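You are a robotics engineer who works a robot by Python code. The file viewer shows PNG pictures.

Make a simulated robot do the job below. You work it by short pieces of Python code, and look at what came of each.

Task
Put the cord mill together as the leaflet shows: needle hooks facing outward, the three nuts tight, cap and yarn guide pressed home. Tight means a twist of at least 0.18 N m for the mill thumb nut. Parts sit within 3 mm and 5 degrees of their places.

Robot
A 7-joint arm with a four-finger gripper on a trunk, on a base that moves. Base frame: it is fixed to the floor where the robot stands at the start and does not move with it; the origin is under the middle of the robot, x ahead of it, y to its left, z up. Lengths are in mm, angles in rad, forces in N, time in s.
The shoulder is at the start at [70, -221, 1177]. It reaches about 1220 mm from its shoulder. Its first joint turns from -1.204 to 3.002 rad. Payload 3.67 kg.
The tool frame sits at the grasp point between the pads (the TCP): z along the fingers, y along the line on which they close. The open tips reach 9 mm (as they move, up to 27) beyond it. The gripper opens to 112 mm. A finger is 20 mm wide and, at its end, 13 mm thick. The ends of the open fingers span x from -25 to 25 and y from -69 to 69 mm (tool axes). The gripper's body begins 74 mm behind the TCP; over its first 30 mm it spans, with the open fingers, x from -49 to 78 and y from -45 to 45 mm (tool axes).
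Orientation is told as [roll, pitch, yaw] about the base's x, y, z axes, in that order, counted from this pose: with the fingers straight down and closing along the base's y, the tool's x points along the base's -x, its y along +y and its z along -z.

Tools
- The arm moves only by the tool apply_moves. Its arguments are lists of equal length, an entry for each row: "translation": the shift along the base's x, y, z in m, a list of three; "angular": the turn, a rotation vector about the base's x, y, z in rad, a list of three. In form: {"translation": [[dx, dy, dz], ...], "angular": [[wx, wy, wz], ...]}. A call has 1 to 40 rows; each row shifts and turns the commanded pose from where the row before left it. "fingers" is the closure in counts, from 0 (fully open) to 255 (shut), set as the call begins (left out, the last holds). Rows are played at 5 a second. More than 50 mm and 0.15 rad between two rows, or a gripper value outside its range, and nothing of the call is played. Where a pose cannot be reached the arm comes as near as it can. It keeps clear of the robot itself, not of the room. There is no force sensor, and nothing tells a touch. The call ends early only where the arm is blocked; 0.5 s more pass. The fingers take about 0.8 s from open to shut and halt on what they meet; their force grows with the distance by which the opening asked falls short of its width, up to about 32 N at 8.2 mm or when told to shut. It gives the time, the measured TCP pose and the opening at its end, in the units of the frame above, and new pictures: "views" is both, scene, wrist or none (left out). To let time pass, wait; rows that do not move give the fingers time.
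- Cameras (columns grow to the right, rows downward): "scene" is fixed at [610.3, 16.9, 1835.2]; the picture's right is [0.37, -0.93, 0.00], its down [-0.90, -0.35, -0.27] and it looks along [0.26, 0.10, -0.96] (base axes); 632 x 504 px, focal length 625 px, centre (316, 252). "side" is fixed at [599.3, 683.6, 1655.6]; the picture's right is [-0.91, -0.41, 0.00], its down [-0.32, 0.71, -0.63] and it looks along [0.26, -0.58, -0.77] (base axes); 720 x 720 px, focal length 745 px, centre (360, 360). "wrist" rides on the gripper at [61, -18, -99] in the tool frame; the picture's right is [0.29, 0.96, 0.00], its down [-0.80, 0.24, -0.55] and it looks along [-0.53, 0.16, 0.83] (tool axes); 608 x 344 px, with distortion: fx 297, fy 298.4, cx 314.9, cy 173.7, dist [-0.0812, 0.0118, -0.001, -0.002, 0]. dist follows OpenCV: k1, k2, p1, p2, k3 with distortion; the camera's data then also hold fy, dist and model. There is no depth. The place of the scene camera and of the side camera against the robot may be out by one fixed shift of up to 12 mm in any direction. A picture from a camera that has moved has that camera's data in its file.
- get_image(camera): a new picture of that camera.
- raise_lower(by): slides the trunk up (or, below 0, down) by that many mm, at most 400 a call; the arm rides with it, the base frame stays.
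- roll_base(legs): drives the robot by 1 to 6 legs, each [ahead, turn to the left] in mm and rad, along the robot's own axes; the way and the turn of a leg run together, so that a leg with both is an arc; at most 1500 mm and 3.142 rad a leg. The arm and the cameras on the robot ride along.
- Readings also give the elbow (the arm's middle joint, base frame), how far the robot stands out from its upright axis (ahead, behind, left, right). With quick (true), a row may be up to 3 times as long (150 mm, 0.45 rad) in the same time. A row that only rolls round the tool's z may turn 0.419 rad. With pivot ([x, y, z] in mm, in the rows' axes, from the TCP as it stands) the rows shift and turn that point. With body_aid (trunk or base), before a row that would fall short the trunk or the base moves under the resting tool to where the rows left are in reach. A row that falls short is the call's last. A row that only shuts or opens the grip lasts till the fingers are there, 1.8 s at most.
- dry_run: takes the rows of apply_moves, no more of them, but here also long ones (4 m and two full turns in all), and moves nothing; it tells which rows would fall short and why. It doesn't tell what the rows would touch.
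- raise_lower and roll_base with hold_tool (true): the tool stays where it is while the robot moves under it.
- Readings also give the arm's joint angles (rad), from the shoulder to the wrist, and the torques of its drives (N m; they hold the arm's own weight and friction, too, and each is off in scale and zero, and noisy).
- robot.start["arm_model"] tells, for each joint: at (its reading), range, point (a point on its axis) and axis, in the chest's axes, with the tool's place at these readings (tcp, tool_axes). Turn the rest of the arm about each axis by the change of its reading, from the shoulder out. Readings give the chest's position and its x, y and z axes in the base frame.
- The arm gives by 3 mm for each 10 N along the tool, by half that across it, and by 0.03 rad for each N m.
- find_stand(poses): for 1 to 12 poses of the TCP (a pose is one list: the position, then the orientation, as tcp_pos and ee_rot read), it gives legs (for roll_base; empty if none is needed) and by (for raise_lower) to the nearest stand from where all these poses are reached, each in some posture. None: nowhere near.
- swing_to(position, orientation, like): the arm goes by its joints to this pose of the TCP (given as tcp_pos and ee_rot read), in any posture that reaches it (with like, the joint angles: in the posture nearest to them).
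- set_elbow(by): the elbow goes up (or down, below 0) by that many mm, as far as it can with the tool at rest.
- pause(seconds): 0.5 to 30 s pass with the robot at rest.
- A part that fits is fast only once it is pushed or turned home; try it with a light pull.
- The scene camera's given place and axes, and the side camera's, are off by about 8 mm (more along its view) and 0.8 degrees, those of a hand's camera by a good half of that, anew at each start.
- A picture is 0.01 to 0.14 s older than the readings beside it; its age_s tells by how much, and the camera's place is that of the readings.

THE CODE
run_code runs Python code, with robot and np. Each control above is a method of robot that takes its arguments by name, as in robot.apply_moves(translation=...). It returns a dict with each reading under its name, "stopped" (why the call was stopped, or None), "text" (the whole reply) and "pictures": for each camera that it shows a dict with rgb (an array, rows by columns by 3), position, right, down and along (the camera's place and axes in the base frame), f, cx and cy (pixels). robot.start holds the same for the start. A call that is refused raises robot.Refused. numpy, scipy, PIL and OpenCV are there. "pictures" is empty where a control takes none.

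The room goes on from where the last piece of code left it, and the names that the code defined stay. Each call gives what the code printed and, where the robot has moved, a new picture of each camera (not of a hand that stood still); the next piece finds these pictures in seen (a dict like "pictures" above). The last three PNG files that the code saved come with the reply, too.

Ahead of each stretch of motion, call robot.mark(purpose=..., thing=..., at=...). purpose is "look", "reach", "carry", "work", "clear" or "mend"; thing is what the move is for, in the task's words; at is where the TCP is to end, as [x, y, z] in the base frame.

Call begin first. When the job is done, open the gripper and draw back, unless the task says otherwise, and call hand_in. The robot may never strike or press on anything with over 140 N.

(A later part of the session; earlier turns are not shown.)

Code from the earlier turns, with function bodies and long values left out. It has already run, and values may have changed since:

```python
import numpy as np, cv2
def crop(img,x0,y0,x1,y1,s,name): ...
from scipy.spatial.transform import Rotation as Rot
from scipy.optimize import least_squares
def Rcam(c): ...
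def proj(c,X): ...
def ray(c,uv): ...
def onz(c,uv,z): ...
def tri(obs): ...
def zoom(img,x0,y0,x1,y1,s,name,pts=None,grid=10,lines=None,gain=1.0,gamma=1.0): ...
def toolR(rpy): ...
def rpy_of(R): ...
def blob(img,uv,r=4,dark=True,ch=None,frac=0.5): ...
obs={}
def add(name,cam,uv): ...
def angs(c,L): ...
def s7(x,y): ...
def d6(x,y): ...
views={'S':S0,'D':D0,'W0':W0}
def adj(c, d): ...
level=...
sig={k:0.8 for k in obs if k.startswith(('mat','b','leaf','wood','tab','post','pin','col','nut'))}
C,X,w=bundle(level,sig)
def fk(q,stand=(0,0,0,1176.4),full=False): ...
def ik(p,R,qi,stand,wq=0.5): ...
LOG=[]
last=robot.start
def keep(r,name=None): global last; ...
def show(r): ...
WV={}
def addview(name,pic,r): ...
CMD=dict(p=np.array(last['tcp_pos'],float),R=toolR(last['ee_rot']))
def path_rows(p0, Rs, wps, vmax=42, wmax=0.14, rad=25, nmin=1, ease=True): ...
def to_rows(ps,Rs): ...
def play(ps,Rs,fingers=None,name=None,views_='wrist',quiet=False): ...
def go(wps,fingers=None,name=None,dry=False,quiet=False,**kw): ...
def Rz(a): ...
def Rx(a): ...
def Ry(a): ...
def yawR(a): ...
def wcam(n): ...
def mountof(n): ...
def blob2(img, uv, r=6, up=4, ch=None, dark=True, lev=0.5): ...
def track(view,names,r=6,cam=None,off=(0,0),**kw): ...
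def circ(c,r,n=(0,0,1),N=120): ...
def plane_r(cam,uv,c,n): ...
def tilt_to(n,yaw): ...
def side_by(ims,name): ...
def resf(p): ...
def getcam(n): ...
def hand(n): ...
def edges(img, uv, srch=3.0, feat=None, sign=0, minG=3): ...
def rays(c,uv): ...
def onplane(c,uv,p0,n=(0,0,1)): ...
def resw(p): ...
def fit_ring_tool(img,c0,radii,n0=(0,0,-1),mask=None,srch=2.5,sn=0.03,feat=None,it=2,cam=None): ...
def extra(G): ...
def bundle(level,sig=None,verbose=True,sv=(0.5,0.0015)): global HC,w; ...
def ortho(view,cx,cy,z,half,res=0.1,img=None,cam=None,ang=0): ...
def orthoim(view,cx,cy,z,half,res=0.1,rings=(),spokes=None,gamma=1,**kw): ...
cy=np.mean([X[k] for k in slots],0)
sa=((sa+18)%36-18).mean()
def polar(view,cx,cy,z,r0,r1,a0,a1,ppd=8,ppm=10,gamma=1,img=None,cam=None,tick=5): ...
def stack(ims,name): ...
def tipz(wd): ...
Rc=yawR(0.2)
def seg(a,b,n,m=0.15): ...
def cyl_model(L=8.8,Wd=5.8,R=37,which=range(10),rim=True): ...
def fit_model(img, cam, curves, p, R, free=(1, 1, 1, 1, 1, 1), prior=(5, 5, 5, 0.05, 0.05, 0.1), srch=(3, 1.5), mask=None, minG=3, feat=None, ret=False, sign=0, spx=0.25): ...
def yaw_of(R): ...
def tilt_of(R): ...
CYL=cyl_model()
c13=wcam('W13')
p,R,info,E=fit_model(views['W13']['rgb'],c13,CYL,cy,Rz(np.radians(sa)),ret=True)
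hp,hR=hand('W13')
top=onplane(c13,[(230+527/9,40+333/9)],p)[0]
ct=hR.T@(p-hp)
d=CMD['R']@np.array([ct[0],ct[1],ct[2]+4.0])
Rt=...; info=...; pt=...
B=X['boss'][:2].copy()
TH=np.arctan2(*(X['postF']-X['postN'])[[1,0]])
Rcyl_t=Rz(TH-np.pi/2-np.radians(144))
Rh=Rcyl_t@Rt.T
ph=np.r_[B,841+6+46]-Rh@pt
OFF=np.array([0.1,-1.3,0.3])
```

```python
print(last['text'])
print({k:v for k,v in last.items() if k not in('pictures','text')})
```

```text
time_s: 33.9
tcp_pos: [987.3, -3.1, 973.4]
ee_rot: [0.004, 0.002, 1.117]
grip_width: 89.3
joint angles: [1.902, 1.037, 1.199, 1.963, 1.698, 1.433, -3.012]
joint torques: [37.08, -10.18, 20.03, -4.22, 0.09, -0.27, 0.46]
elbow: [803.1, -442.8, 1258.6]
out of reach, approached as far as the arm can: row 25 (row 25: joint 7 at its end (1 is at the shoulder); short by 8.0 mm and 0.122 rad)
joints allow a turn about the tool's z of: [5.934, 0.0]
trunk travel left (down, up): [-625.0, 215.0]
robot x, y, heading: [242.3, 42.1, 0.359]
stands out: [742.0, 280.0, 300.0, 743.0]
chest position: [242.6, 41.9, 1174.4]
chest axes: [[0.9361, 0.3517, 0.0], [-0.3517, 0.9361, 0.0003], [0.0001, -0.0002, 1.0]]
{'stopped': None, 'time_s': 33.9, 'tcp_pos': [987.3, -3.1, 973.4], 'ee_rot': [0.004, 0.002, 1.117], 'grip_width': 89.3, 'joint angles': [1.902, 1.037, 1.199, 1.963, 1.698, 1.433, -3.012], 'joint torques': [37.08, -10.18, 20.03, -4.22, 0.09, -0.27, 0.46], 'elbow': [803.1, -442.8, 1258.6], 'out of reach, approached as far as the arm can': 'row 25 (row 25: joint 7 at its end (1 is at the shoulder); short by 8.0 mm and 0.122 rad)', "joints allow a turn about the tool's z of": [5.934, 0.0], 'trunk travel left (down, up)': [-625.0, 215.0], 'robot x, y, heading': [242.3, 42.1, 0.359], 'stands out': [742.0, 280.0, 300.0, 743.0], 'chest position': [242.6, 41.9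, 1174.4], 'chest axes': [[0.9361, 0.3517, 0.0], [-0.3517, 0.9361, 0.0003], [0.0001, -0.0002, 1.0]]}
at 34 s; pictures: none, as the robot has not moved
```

```python
def play(ps,Rs,fingers=None,name=None,views_='wrist',quiet=False,check=True):
    if check and len(ps)>2:
        k=max(1,int(np.ceil(len(ps)/40))); ii=list(range(len(ps)-1,-1,-k))[::-1]
        tr,an=to_rows([ps[i] for i in ii],[Rs[i] for i in ii]); t=robot.dry_run(translation=tr,angular=an)['text']
        if not t.startswith('every row is in reach'): raise RuntimeError(t)
    for i in range(0,len(ps),40):
        tr,an=to_rows(ps[i:i+40],Rs[i:i+40]); kw={}
        if fingers is not None and i==0: kw['fingers']=int(fingers)
        if name and i+40>=len(ps): kw['views']=views_
        r=robot.apply_moves(translation=tr,angular=an,**kw)
        CMD['p']=np.array(ps[i:i+40][-1]);CMD['R']=Rs[i:i+40][-1]; keep(r,name); LOG[-1][1]['cmd']=(CMD['p'].copy(),CMD['R'].copy())
        if name and 'wrist' in r['pictures']: addview(name,r['pictures']['wrist'],r); WV[name]['cmd']=(CMD['p'].copy(),CMD['R'].copy())
        if r['stopped'] or any('out of reach' in k for k in r): print(r['text']); raise RuntimeError('stopped')
    e=np.array(r['tcp_pos'])-CMD['p']; er=Rot.from_matrix(toolR(r['ee_rot'])@CMD['R'].T).as_rotvec()
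    if not quiet: show(r)
    print('  err',e.round(2),(er*1000).round(1),'mrad','w',r['grip_width'])
    return r
CMD['p']=np.array(last['tcp_pos']); CMD['R']=yawR(last['ee_rot'][2])
Rh=yawR(rpy_of(Rz(np.pi)@Rh)[2]); print(rpy_of(Rh)); ph=np.r_[B,841+6+46]-Rh@pt
r=go([(np.r_[ph[:2],955],Rh)],name='W17',wmax=0.145)
zoom(views['W17']['rgb'],0,0,608,344,2.5,'a.png',pts=proj(wcam('W17'),np.array(list(X.values()))),grid=50)
print(hand('W17')[0]-CMD['p'])
```

```text
[ 0.    0.   -0.85]
t 37.4 tcp [1007.5, -77.0, 955.6] rot [0.001, -0.002, -0.844] w 89.3 stopped None
  q [1.929, 1.145, 1.127, 1.946, 1.662, 1.41, -1.175] tau [34.17, -11.8, 20.6, -3.34, 0.11, -0.31, 0.52] chest [241.6, 41.7, 1179.0]
  err [-1.24 -1.31  0.6 ] [-0.8 -2.1  3.4] mrad w 89.3
[ 0.34  0.86 -0.63]
at 37 s; pictures: scene, wrist, side, a.png
```

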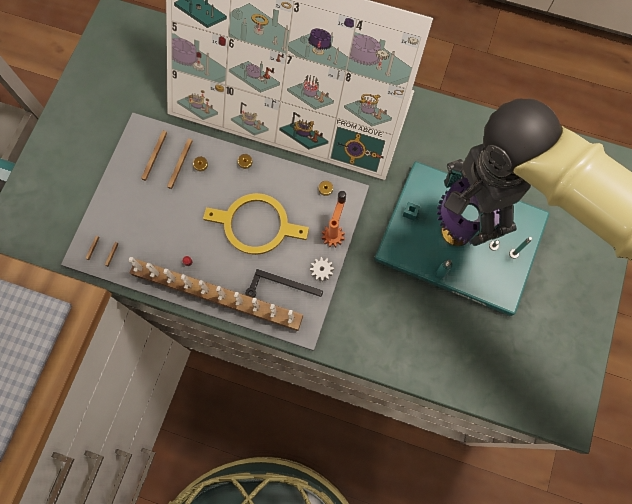

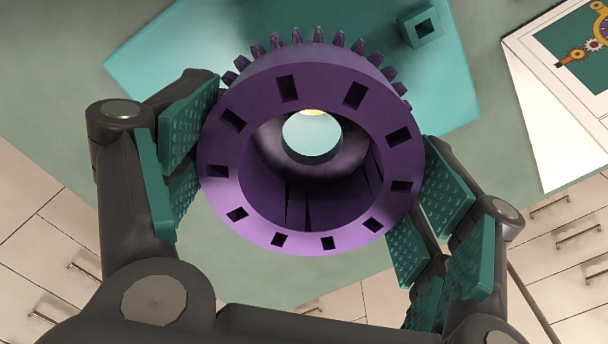

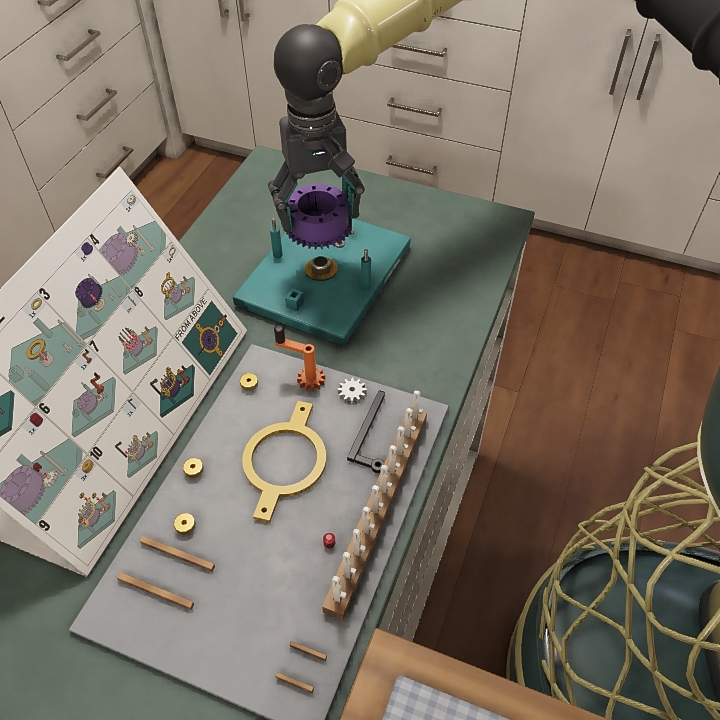

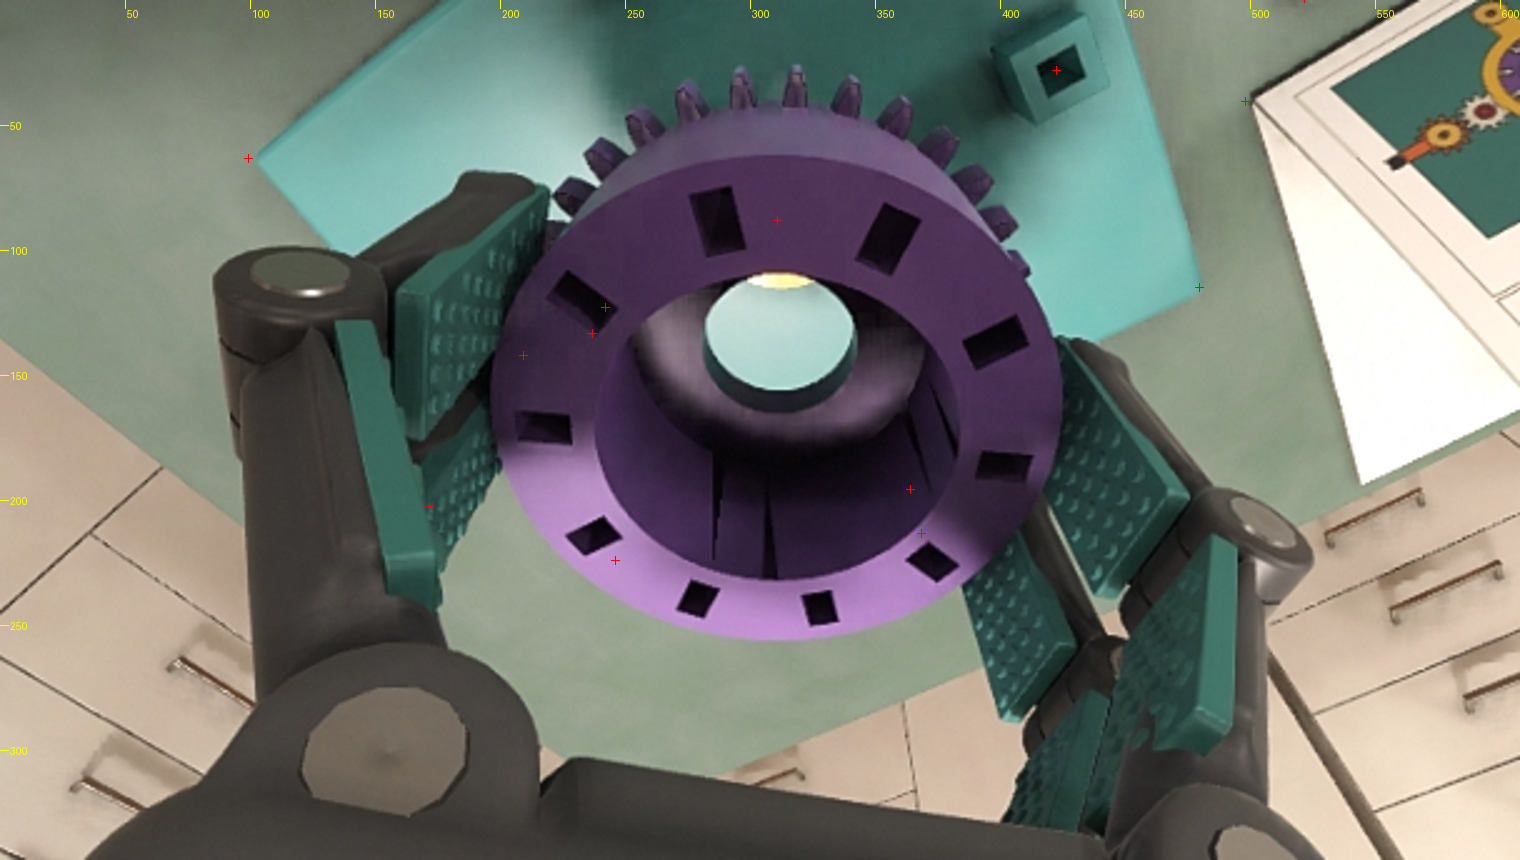

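```python
add('sock','W17',blob2(views['W17']['rgb'],(424.5,28),14)); add('postN','W16',(268/2.5,32/2.5)) if False else None
OFF=np.array([0.1,0,0])
r=go([(np.r_[ph[:2],889]-OFF,Rh)],name='W18',vmax=25)
c18=wcam('W18'); img=views['W18']['rgb']
zoom(img,0,0,608,344,2.5,'a.png',pts=proj(c18,np.array(list(X.values()))),grid=50)
zoom(img,270,95,355,175,12,'b.png',grid=5,gamma=.6,lines=[proj(c18,circ(X['boss'],10.5)),proj(HC,circ(pt+[0,0,46],15.4))])
print(hand('W18')[0]-CMD['p'])
```

```text
t 38.6 tcp [1007.4, -74.3, 887.3] rot [0.001, -0.002, -0.844] w 89.3 stopped None
  q [1.843, 1.133, 1.096, 1.936, 1.595, 1.316, -1.164] tau [35.03, -9.11, 20.63, -2.75, 0.07, -0.23, 0.56] chest [243.3, 43.2, 1177.3]
  err [-1.24  1.39 -1.7 ] [-0.8 -2.1  3.4] mrad w 89.3
[ 0.13  1.08 -1.72]
at 39 s; pictures: scene, wrist, side, a.png, b.png
```

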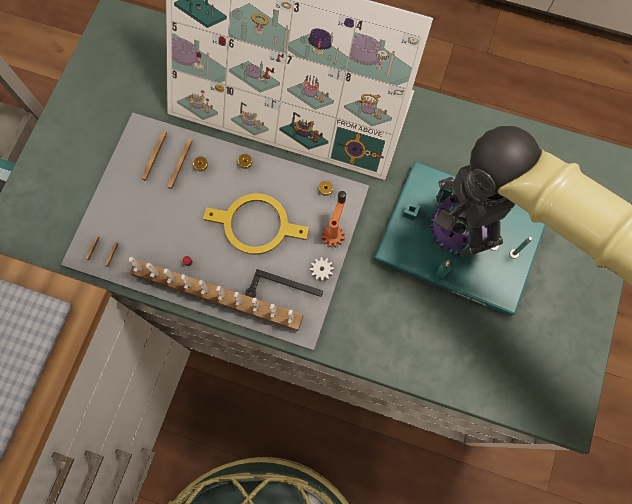

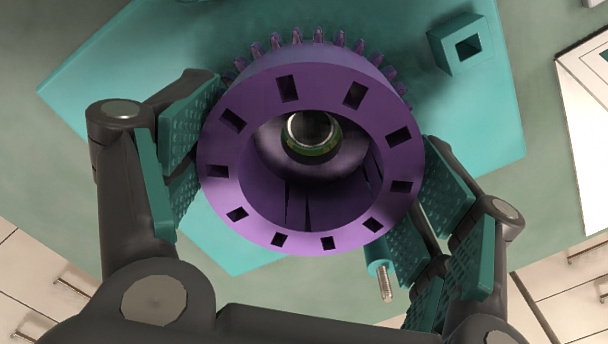

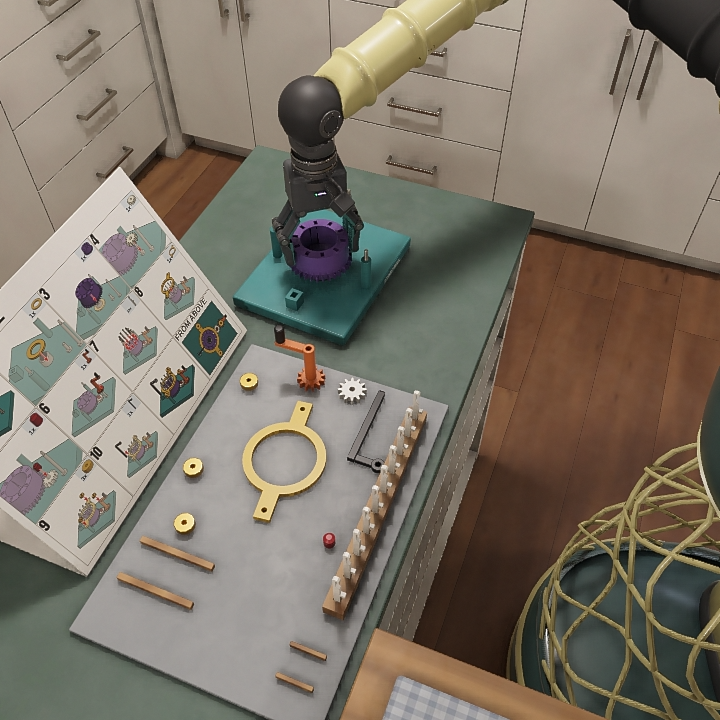

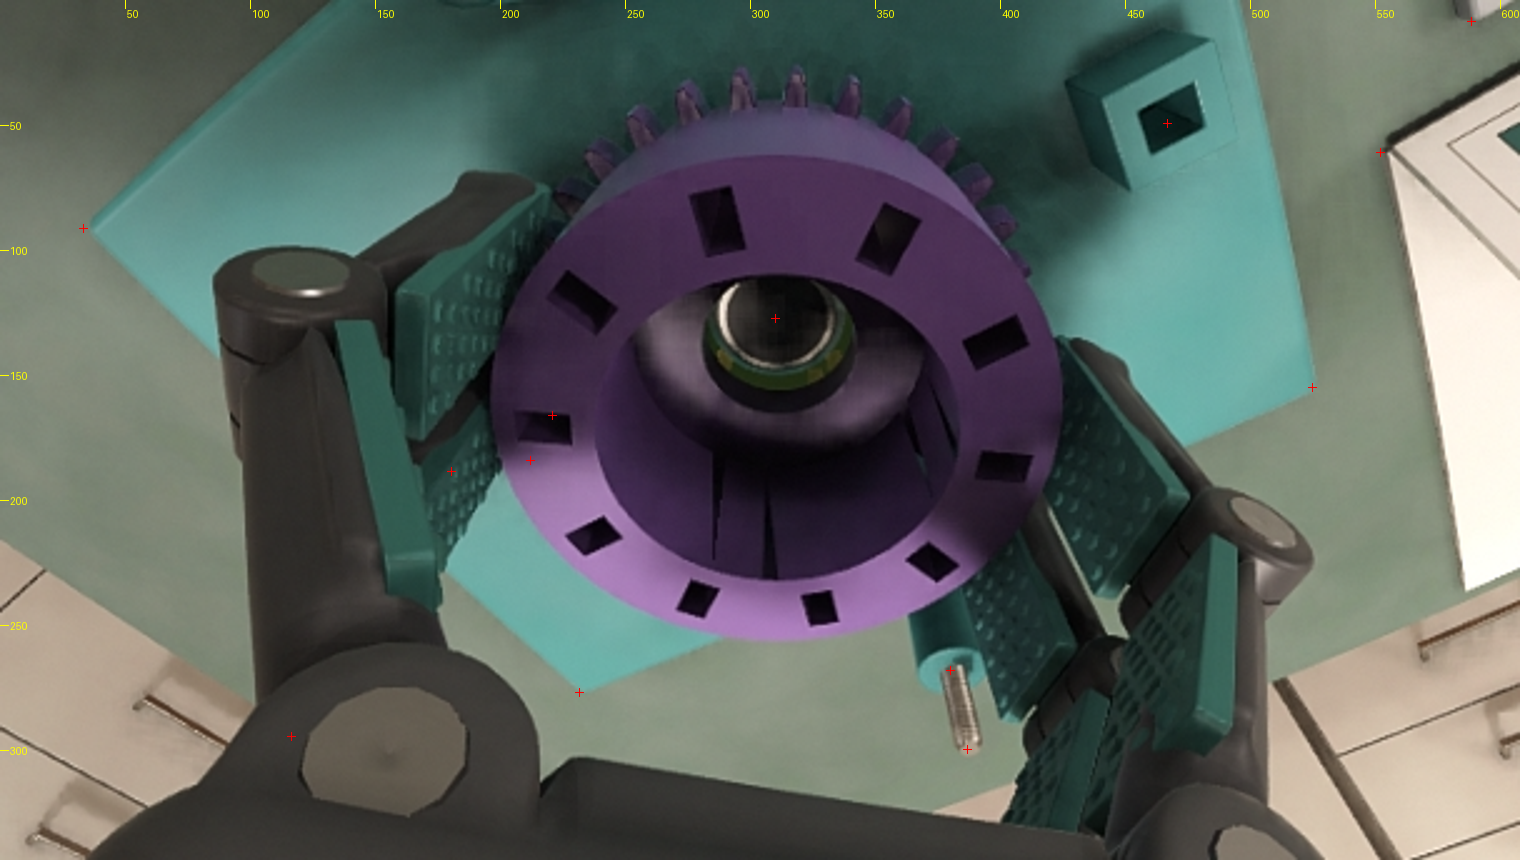

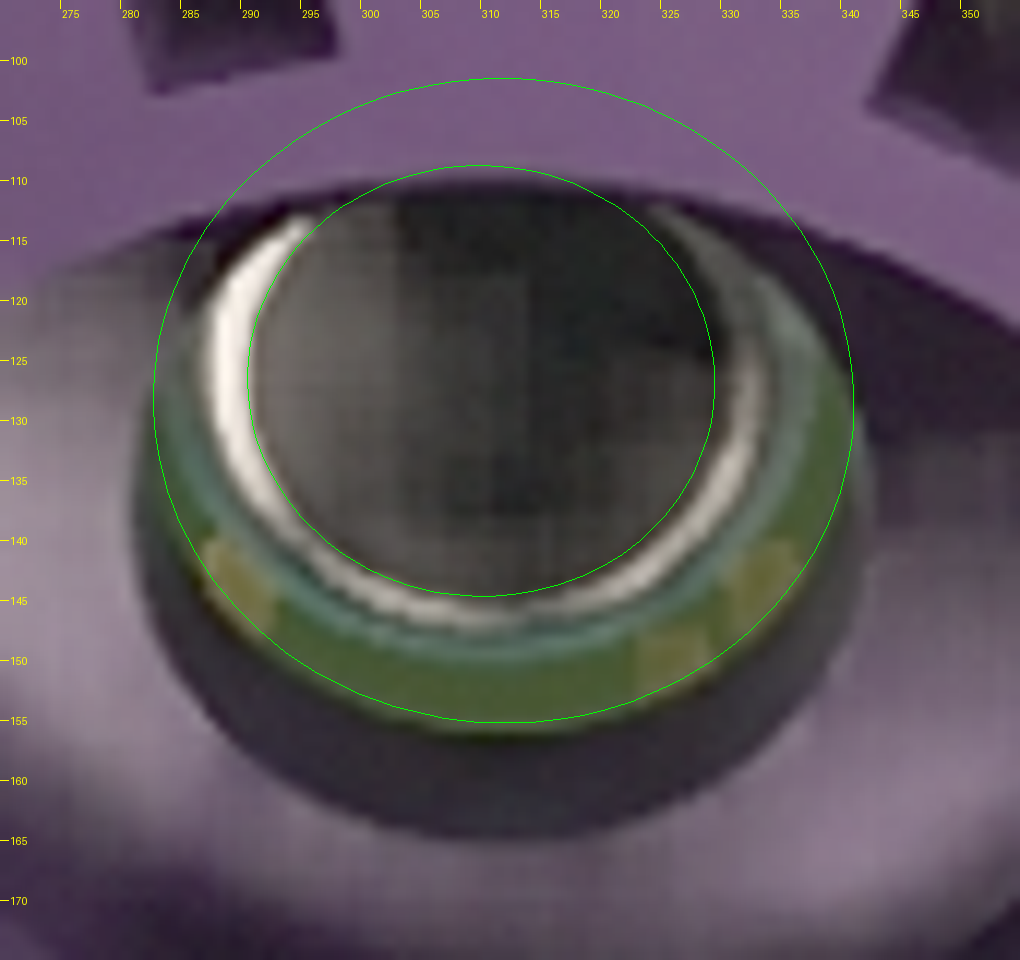

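```python
add('boss','W18',(310.7,126.8)); add('sock','W18',np.mean([(1139,112),(1196,83),(1205,124),(1151,156)],0)/2.5); add('postF','W18',(969/2.5,749/2.5)); add('postFs','W18',(952/2.5,668/2.5))
bundle(level,sig,verbose=False); B=X['boss'][:2].copy()
hp,hR=hand('W18'); pt,Rt,info=fit_model(views['W18']['rgb'],HC,CYL,pt,Rt); print(pt,info)
bot=hp+hR@(pt+Rt@[0,0,-46]); print(bot,X['boss'],tilt_of(hR@Rt),yaw_of(hR@Rt),hp-CMD['p'],X['sock'])
d=np.r_[B-bot[:2],0]; print(d); assert np.linalg.norm(d)<2.5
p=CMD['p']+d; dz=825.3-bot[2]
r=go([(p+[0,0,-2],Rh),(p+[0,0,dz],Rh)],name='W19',vmax=5)
pt2,Rt2,info=fit_model(views['W19']['rgb'],HC,CYL,pt,Rt); print(pt2,info); hp,hR=hand('W19'); print(hp+hR@pt2,hp-CMD['p'])
zoom(views['W19']['rgb'],250,85,375,195,8,'b.png',grid=5,gamma=.6,lines=[proj(wcam('W19'),circ(X['boss'],10.5))])
```

```text
[ 1.45 -0.05 -2.91] (379, 0.108, 0.96)
[1008.13  -73.85  844.24] [1007.65  -74.35  840.61] [-0.05  0.  ] -55.7135999784968 [ 0.46  0.8  -1.67] [1010.47   10.75  845.18]
[-0.48 -0.51  0.  ]
t 39.8 tcp [1008.9, -76.5, 869.0] rot [0.001, 0.0, -0.844] w 89.3 stopped None
  q [1.824, 1.127, 1.08, 1.929, 1.58, 1.288, -1.164] tau [34.61, -9.29, 18.84, -2.99, 0.08, -0.09, 0.48] chest [243.4, 43.3, 1177.3]
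  err [ 0.74 -0.31 -1.06] [ 0.7 -0.7  3.4] mrad w 89.3
[ 1.14 -0.06 -2.84] (369, 0.111, 0.94)
[1007.12  -75.84  873.23] [-0.23 -0.47  0.33]
at 40 s; pictures: scene, wrist, side, b.png
```

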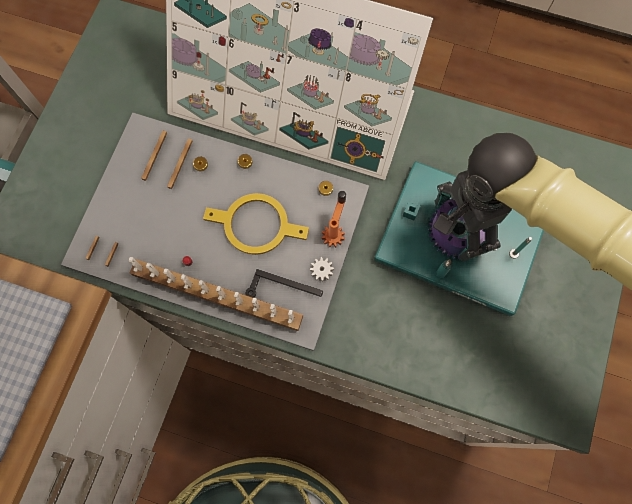

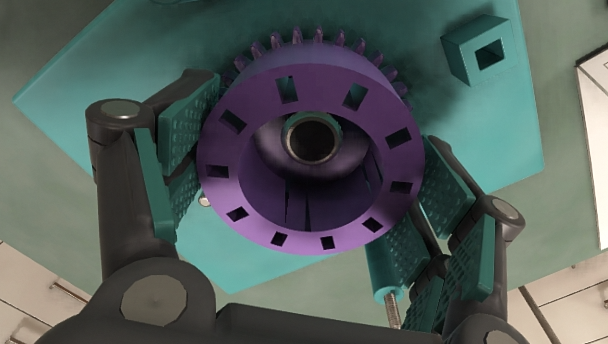

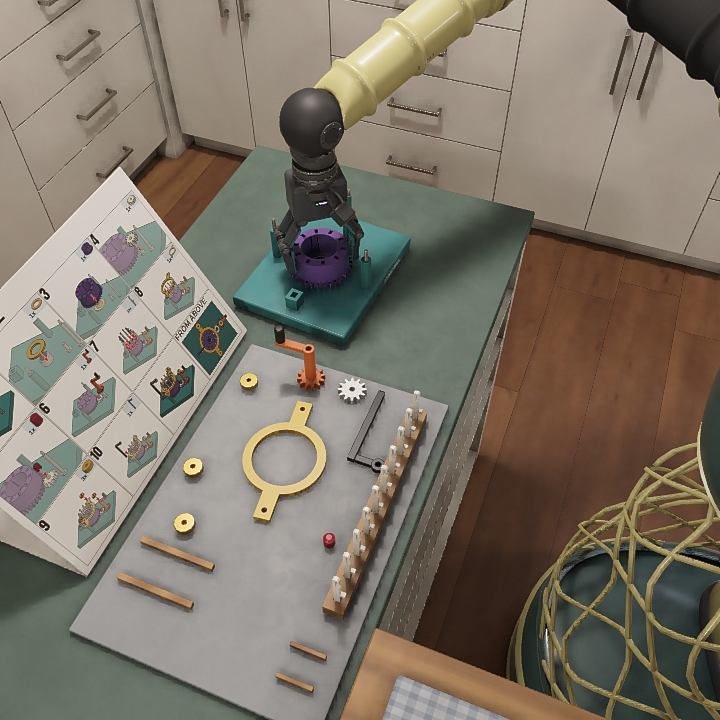

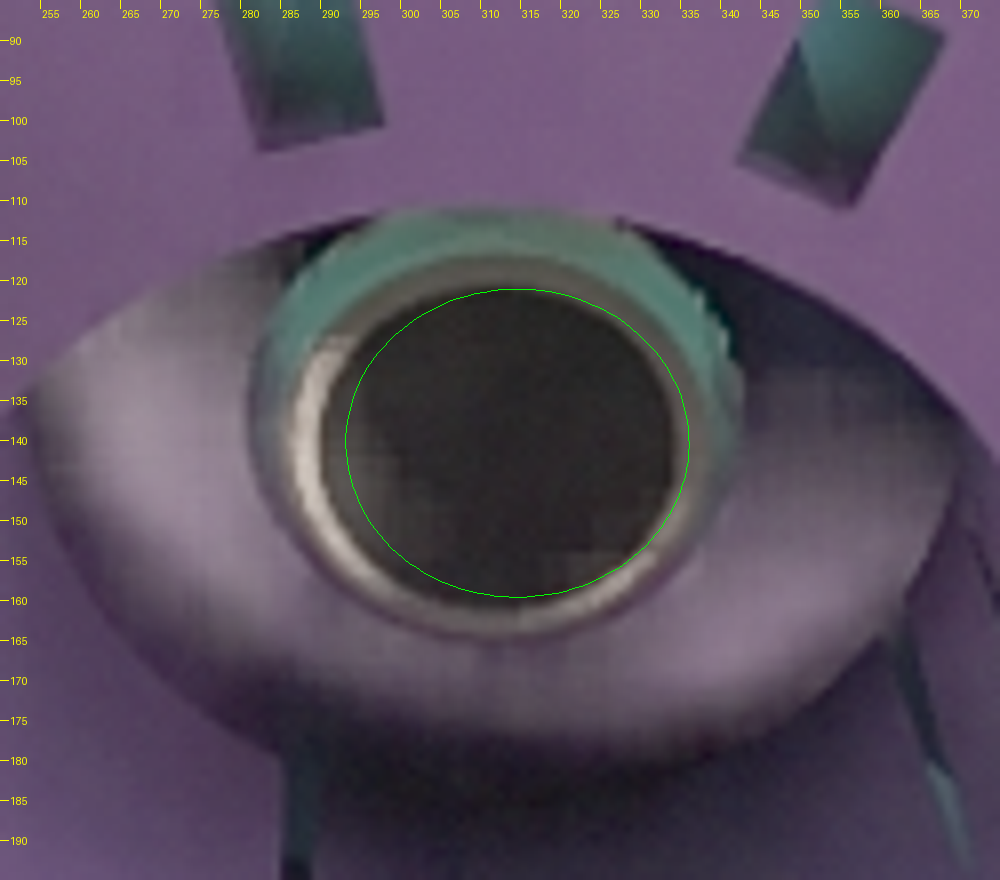

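```python
robot.mark(purpose='clear',thing='cylinder',at=[1008,-74,945])
r=go([(CMD['p'],Rh)],fingers=30,quiet=True)
r=go([(CMD['p']+[0,0,62],Rh)],name='W20',quiet=True)
robot.mark(purpose='reach',thing='idler gear',at=[880,120,836])
Ri=yawR(np.radians(8.5)); pid=np.r_[X['idler'][:2],815.6]
ptc=pid-Ri@[15,0,0]
OFF=np.array([0,0,-0.5])
r=go([(np.r_[1000,-55,960],Rh),(np.r_[ptc[:2]+[5,-10],945],Ri),(ptc+[0,0,42]-OFF,Ri)],fingers=140,name='W21',rad=35)
zoom(views['W20']['rgb'],0,0,608,344,2.5,'a.png',pts=proj(wcam('W20'),np.array(list(X.values()))),grid=50)
zoom(views['W21']['rgb'],0,0,608,344,2.5,'b.png',pts=proj(wcam('W21'),np.array(list(X.values()))),grid=50)
```

```text
err [ 0.34 -0.71 -1.06] [ 1.3 -1.5  3.4] mrad w 98.5
  err [0.14 1.29 0.84] [ 1.3 -1.5  3.4] mrad w 98.5
t 44.1 tcp [878.5, 121.8, 859.3] rot [0.006, 0.001, 0.147] w 50.4 stopped None
  q [1.761, 0.805, 1.131, 2.091, 1.538, 1.241, -1.667] tau [38.98, -4.79, 18.34, -1.81, 0.15, -0.27, 0.51] chest [243.1, 43.3, 1177.6]
  err [-1.24  1.74  1.2 ] [ 5.8  1.9 -1.4] mrad w 50.4
at 44 s; pictures: scene, wrist, side, a.png, b.png
```

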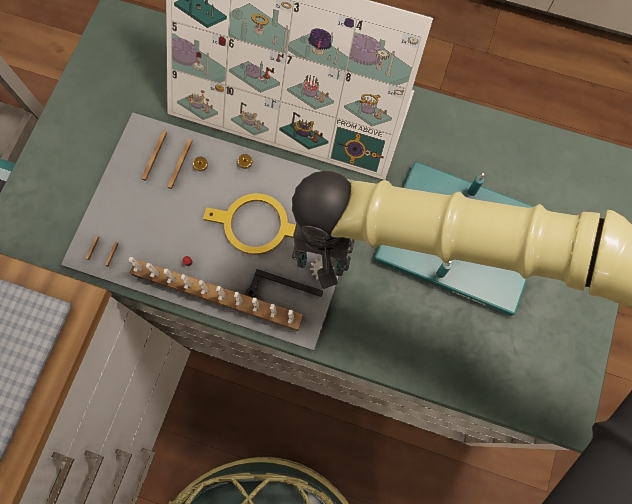

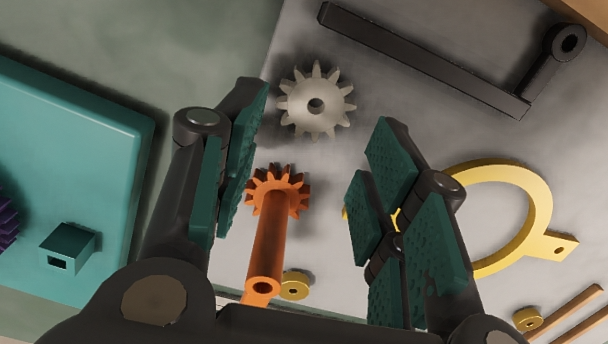

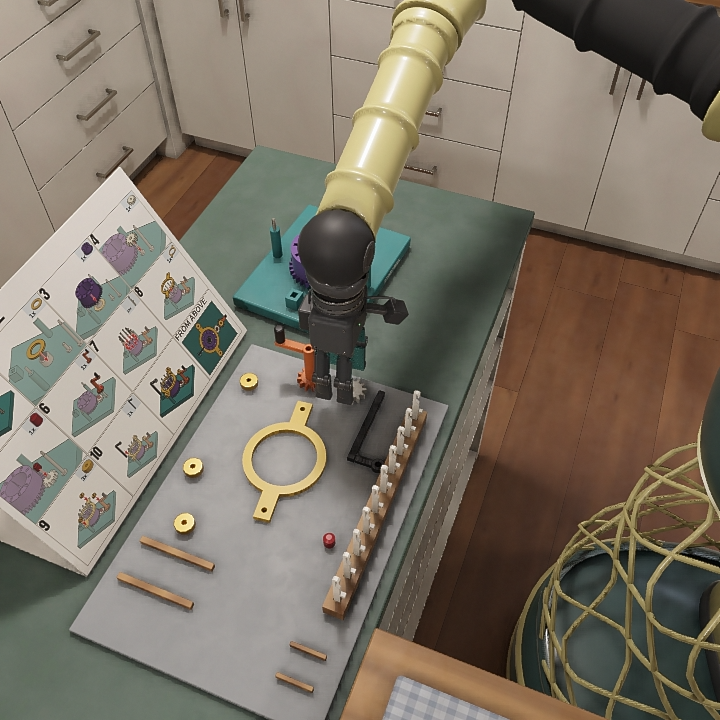

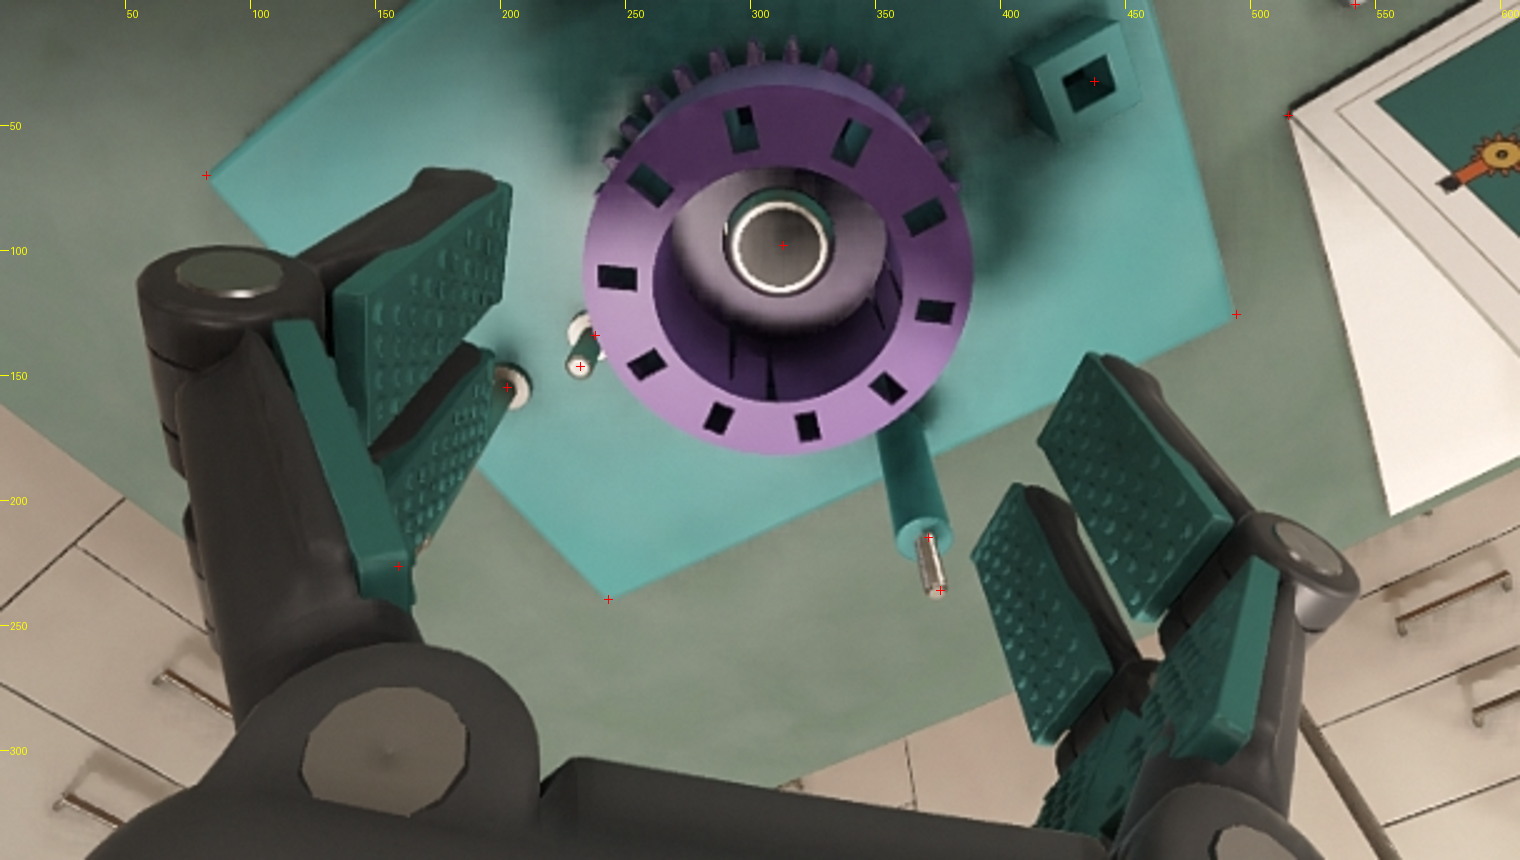

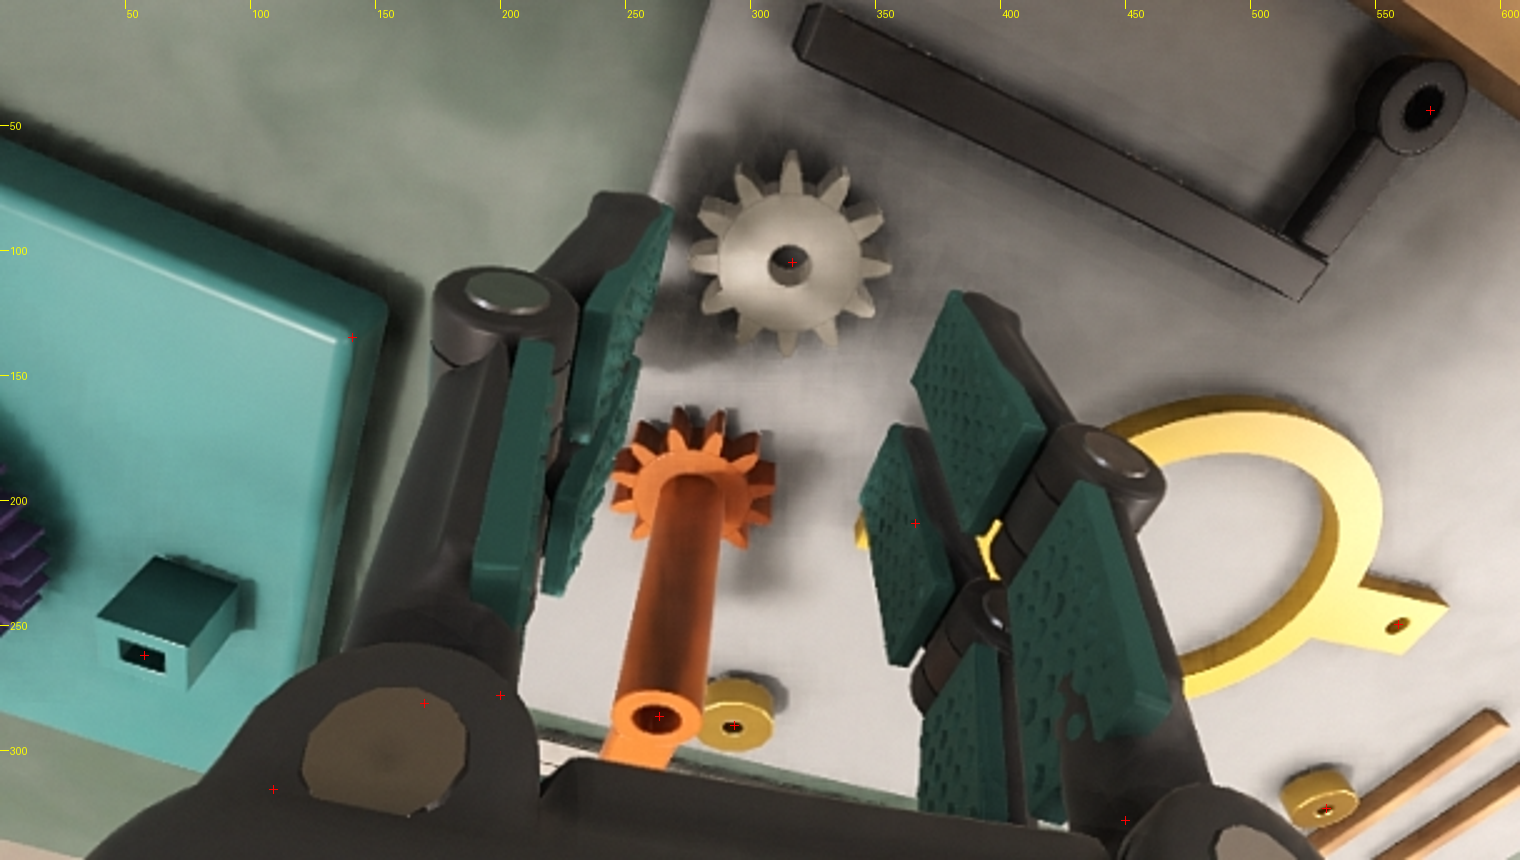

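```python
img=views['W21']['rgb']
track('W21',['idler'],14,off=(-1,1)); track('W21',['crank'],15,off=(-1,1)); track('W21',['ringA'],9); track('W21',['nut3'],7); track('W21',['eye'],16,off=(-2,-1))
add('sock','W21',np.mean([(118,638),(166,651),(165,676),(119,663)],0)/2.5)
add('sock','W20',np.mean([(1061,81),(1103,55),(1116,88),(1074,114)],0)/2.5); add('pinS','W20',(579/2.5,367/2.5)); add('postF','W20',(936/2.5,592/2.5)); add('postFs','W20',(924/2.5,538/2.5)); track('W20',['boss'],26)
bundle(level,sig)
for k in ('postNs','postN','colL','colS','pinL','pinS','boss','sock','idler','crank','eye','ringA','nut3','matB'): print(k,X[k].round(2))
pc,Rcy,info=fit_model(views['W20']['rgb'],getcam('W20'),CYL,np.r_[B,872],Rz(np.radians(-55.7))); print(pc,yaw_of(Rcy),tilt_of(Rcy),info)
side_by([orthoim('W21',*X['idler'],25,0.07,rings=(4.4,14.5,20.8),gamma=.8),orthoim('W21',*X['crank'][:2],815.6,25,0.07,rings=(14.5,20.8),gamma=.8)],'a.png')
orthoim('W21',815,175,813.6,75,0.13,gamma=.5).save('b.png')
```

```text
W21 {'idler': array([-0.6,  0.1])}
W21 {'crank': array([-0.2,  0.2])}
W21 {'ringA': array([-0.6,  0.8])}
W21 {'nut3': array([-0.6,  0.7])}
W21 {'eye': array([-0.7,  0.2])}
W20 {'boss': array([ 3.3, -5.1])}
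cost 98.1104942115342 545 W [ 1.99 -4.09 -2.13] [-5.65 -0.06 -1.77] sd [0.27 0.42 0.57] [1.12 0.97 0.73] [  65.75  -17.66 -100.38]
W0 [ 0.25  0.06 -0.07] [ 0.76 -1.36 -0.  ] rms 0.28 17
W1 [-0.07 -0.37  0.21] [-1.45 -0.94  1.31] rms 0.34 13
W2 [0.3  0.1  0.26] [ 0.21 -0.19 -0.98] rms 0.06 14
W3 [-0.35  0.38  0.08] [0.8  0.67 0.22] rms 0.12 11
W4 [-0.11  0.25 -0.79] [0.45 0.78 0.44] rms 0.07 8
W5 [-0.31 -0.14 -0.05] [-0.27  0.59 -0.2 ] rms 0.24 3
W6 [ 0.29 -0.08  0.08] [-0.19 -0.57  0.09] rms 0.4 1
W8 [0.25 0.15 0.3 ] [ 0.08 -0.32 -1.08] rms 0.78 6
W9 [-0.37  0.12 -0.33] [ 0.65  0.75 -0.35] rms 0.3 8
W10 [ 0.23 -0.37 -0.01] [-0.43 -0.26 -0.02] rms 0.13 1
W11 [0.36 0.33 0.16] [ 0.44 -0.54 -0.28] rms 0.35 3
W12 [-0.05 -0.25  0.01] [-0.55  0.18  0.09] rms 0.2 3
W13 [-0.32  0.09  0.28] [ 0.03  0.42 -0.05] rms 0.07 5
W17 [-0.48 -0.22  0.07] [-0.32  0.85  0.55] rms 0.06 1
W18 [-0.18  0.4   0.52] [1.02 0.58 0.07] rms 0.32 4
W20 [ 0.48  0.05 -0.6 ] [-0.24 -1.09  0.64] rms 2.22 5
W21 [ 0.34 -0.3   0.03] [-0.66 -0.04 -0.43] rms 0.05 6
postNs [927.83 -71.68 877.88]
postN [927.84 -71.69 898.25]
colL [1004.27 -176.34  826.79]
colS [1005.5  -140.47  826.79]
pinL [1004.27 -176.34  909.3 ]
pinS [1005.5  -140.47  846.71]
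boss [1007.77  -74.42  840.27]
sock [1010.68   10.43  844.96]
idler [865.19 117.65 816.66]
crank [928.19 121.3  878.89]
eye [783.82 214.77 815.03]
ringA [887.81 333.38 814.68]
nut3 [1005.31  164.3   818.76]
matB [1041.05   95.1   805.61]
[1008.01  -75.06  872.16] -56.2088607665936 [ 0.02 -0.1 ] (379, 0.117, 0.96)
at 44 s; pictures: a.png, b.png
```

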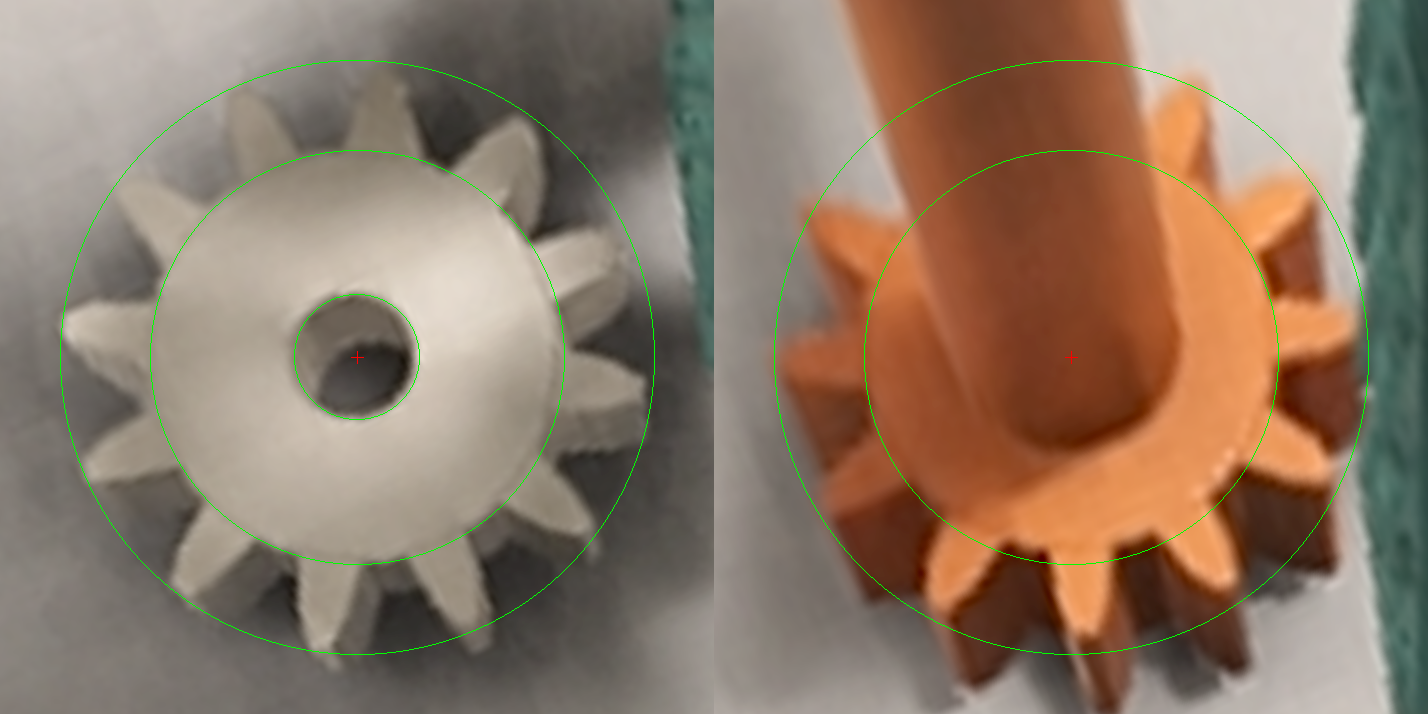

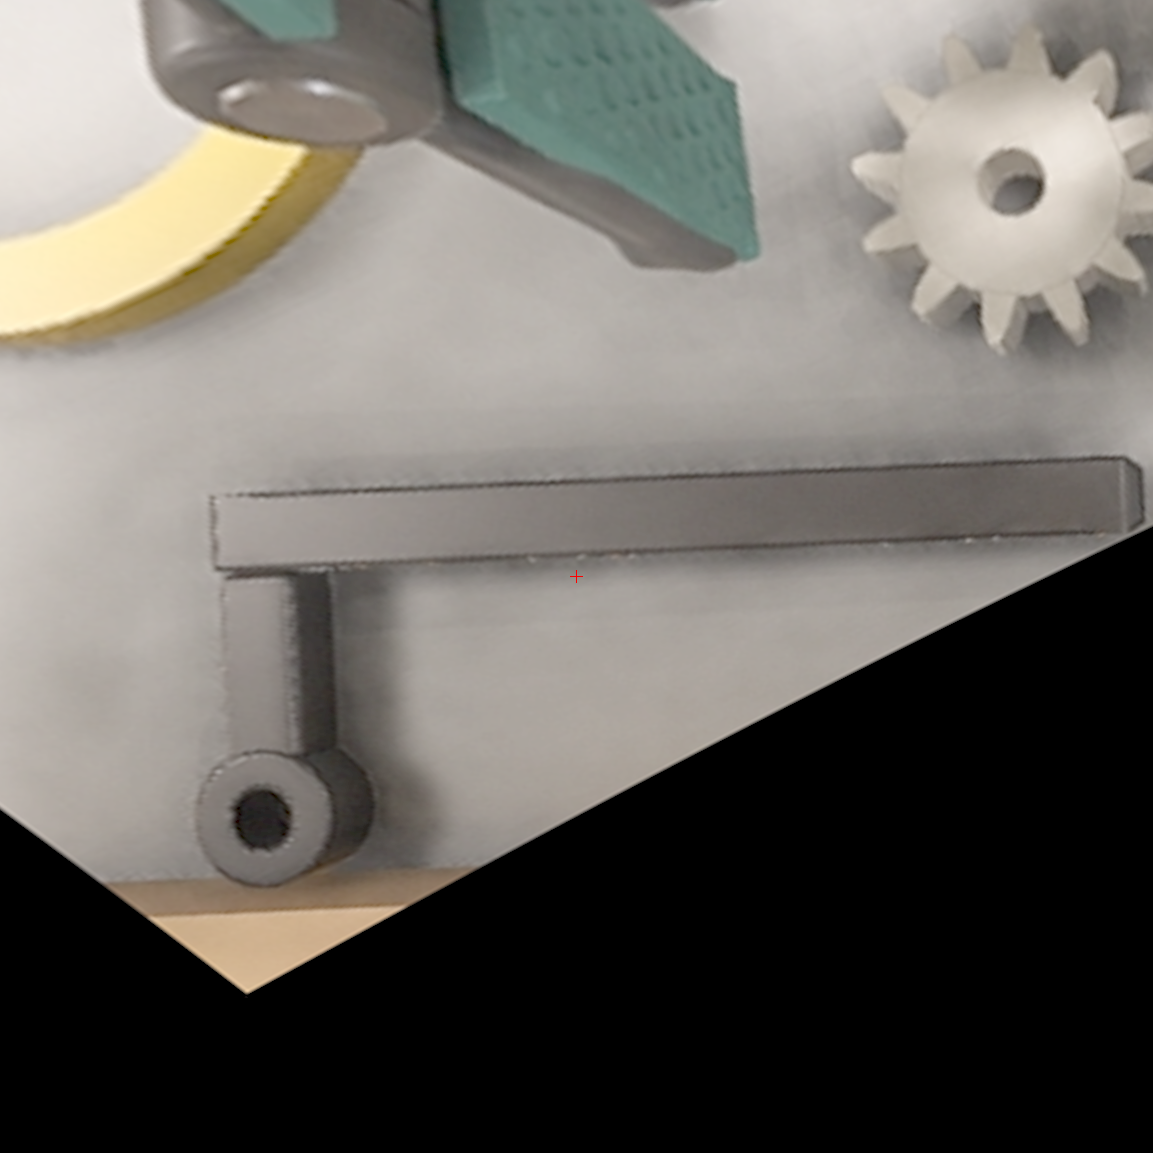

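```python
add('boss','W20',(312,98.4)); bundle(level,sig,verbose=False)
pc,Rcy,info=fit_model(views['W20']['rgb'],getcam('W20'),CYL,np.r_[B,872],Rz(np.radians(-55.7))); print(pc,yaw_of(Rcy),tilt_of(Rcy),info,X['boss'])
def gear_model(teeth=range(12),hole=4.45):
    cur=[circ((0,0,0),hole,N=30)] if hole else []
    for k in teeth:
        M=Rz(np.radians(30*k))
        for s_ in(1,-1): cur.append(np.array([(15.3,2.1*s_,0),(16.3,2.0*s_,0),(17.3,1.8*s_,0),(18.2,1.55*s_,0),(19.2,1.15*s_,0)])@M.T)
        cur.append(np.array([(20.4,-.4,0),(20.4,0,0),(20.4,.4,0)])@M.T)
    return cur
GEAR=gear_model()
c21=getcam('W21'); pi_,Ri_,info=fit_model(img,c21,GEAR,X['idler'],Rz(np.radians(-6)),free=(1,1,1,0,0,1),prior=(2,2,0.5,1,1,.1),srch=(1.5,1.2)); print(pi_,yaw_of(Ri_),info)
zoom(img,265,50,365,150,9,'a.png',lines=[proj(c21,pi_+cu@Ri_.T) for cu in GEAR])
hp,hR=hand('W21'); print(hR.T@(pi_-hp),hp-CMD['p'],rpy_of(hR))
```

```text
[1008.02  -74.91  872.07] -56.224603406543686 [ 0.03 -0.12] (379, 0.123, 0.96) [1007.79  -74.49  840.39]
[865.26 117.98 816.81] -6.464346825134415 (177, 0.183, 0.89)
[14.99 -1.81 41.43] [0.18 1.74 0.12] [0.   0.   0.15]
at 44 s; pictures: a.png
```

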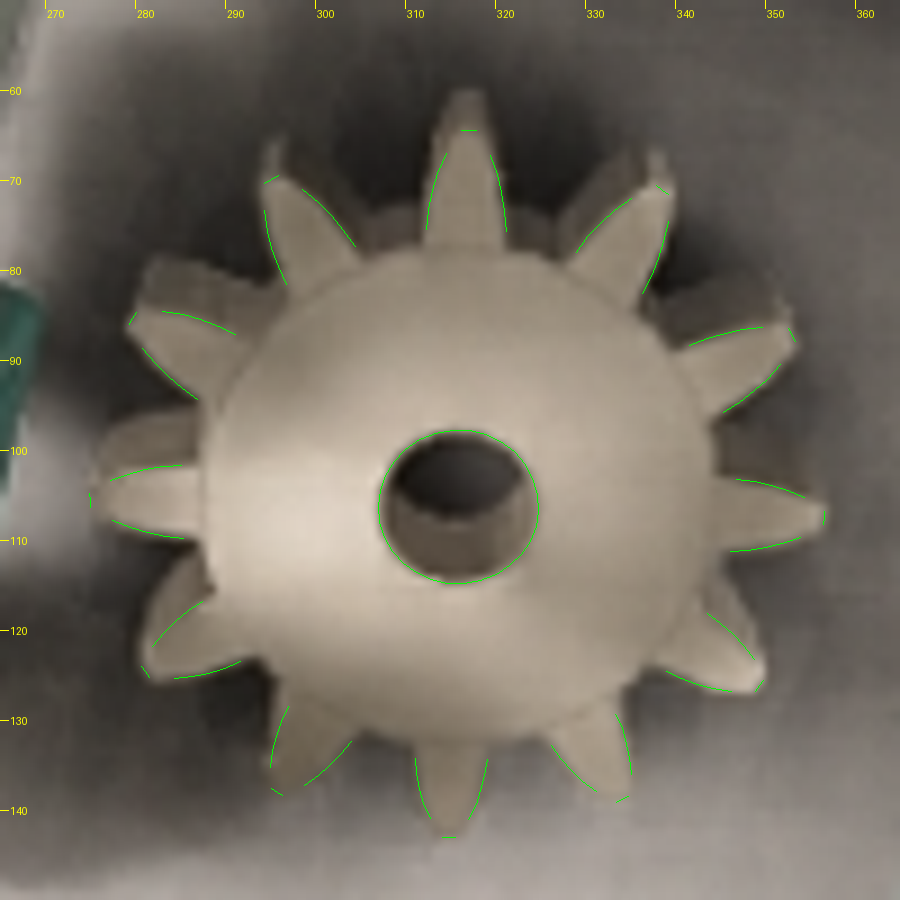

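```python
def cnt(wd): return int(round(255*(1-wd/112.2)))
ct=hR.T@(pi_-hp); d=CMD['R']@(ct-[15,0,19.6]); print(d)
r=go([(CMD['p']+d*[1,1,0.4],Ri),(CMD['p']+d,Ri)],vmax=10,quiet=True)
r=go([(CMD['p'],Ri)],fingers=cnt(33),quiet=True)
robot.mark(purpose='carry',thing='idler gear',at=[1005,-155,856])
r=go([(CMD['p']+[0,0,25],Ri)],vmax=12,name='W22')
img=views['W22']['rgb']
pt,Rt,info=fit_model(img,HC,GEAR,(15,0,19.6),Ri.T@Ri_,srch=(3,1.5,1.2),prior=(3,3,3,.03,.03,.1)); print(pt,np.degrees(Rt[:2,2]),yaw_of(Ri@Rt),info)
zoom(img,250,60,390,180,8,'a.png',lines=[proj(HC,pt+cu@Rt.T) for cu in GEAR])
```

```text
[  0.28  -1.79 -21.83]
  err [-1.02 -0.17  0.83] [ 5.8  1.9 -3.4] mrad w 50.4
  err [-0.82  0.23  0.83] [-1.  -0.1 -5.4] mrad w 39.5
t 47.8 tcp [880.1, 118.0, 861.1] rot [-0.001, 0.0, 0.145] w 39.5 stopped None
  q [1.758, 0.81, 1.133, 2.091, 1.532, 1.248, -1.669] tau [38.12, -4.69, 18.06, -2.14, 0.24, -0.21, 0.5] chest [241.7, 43.1, 1179.2]
  err [ 0.08 -0.27 -0.17] [-1.  -0.1 -3.4] mrad w 39.5
[14.67  0.15 19.83] [0.47 0.99] -6.481447361015406 (169, 0.278, 0.73)
at 48 s; pictures: scene, wrist, side, a.png
```

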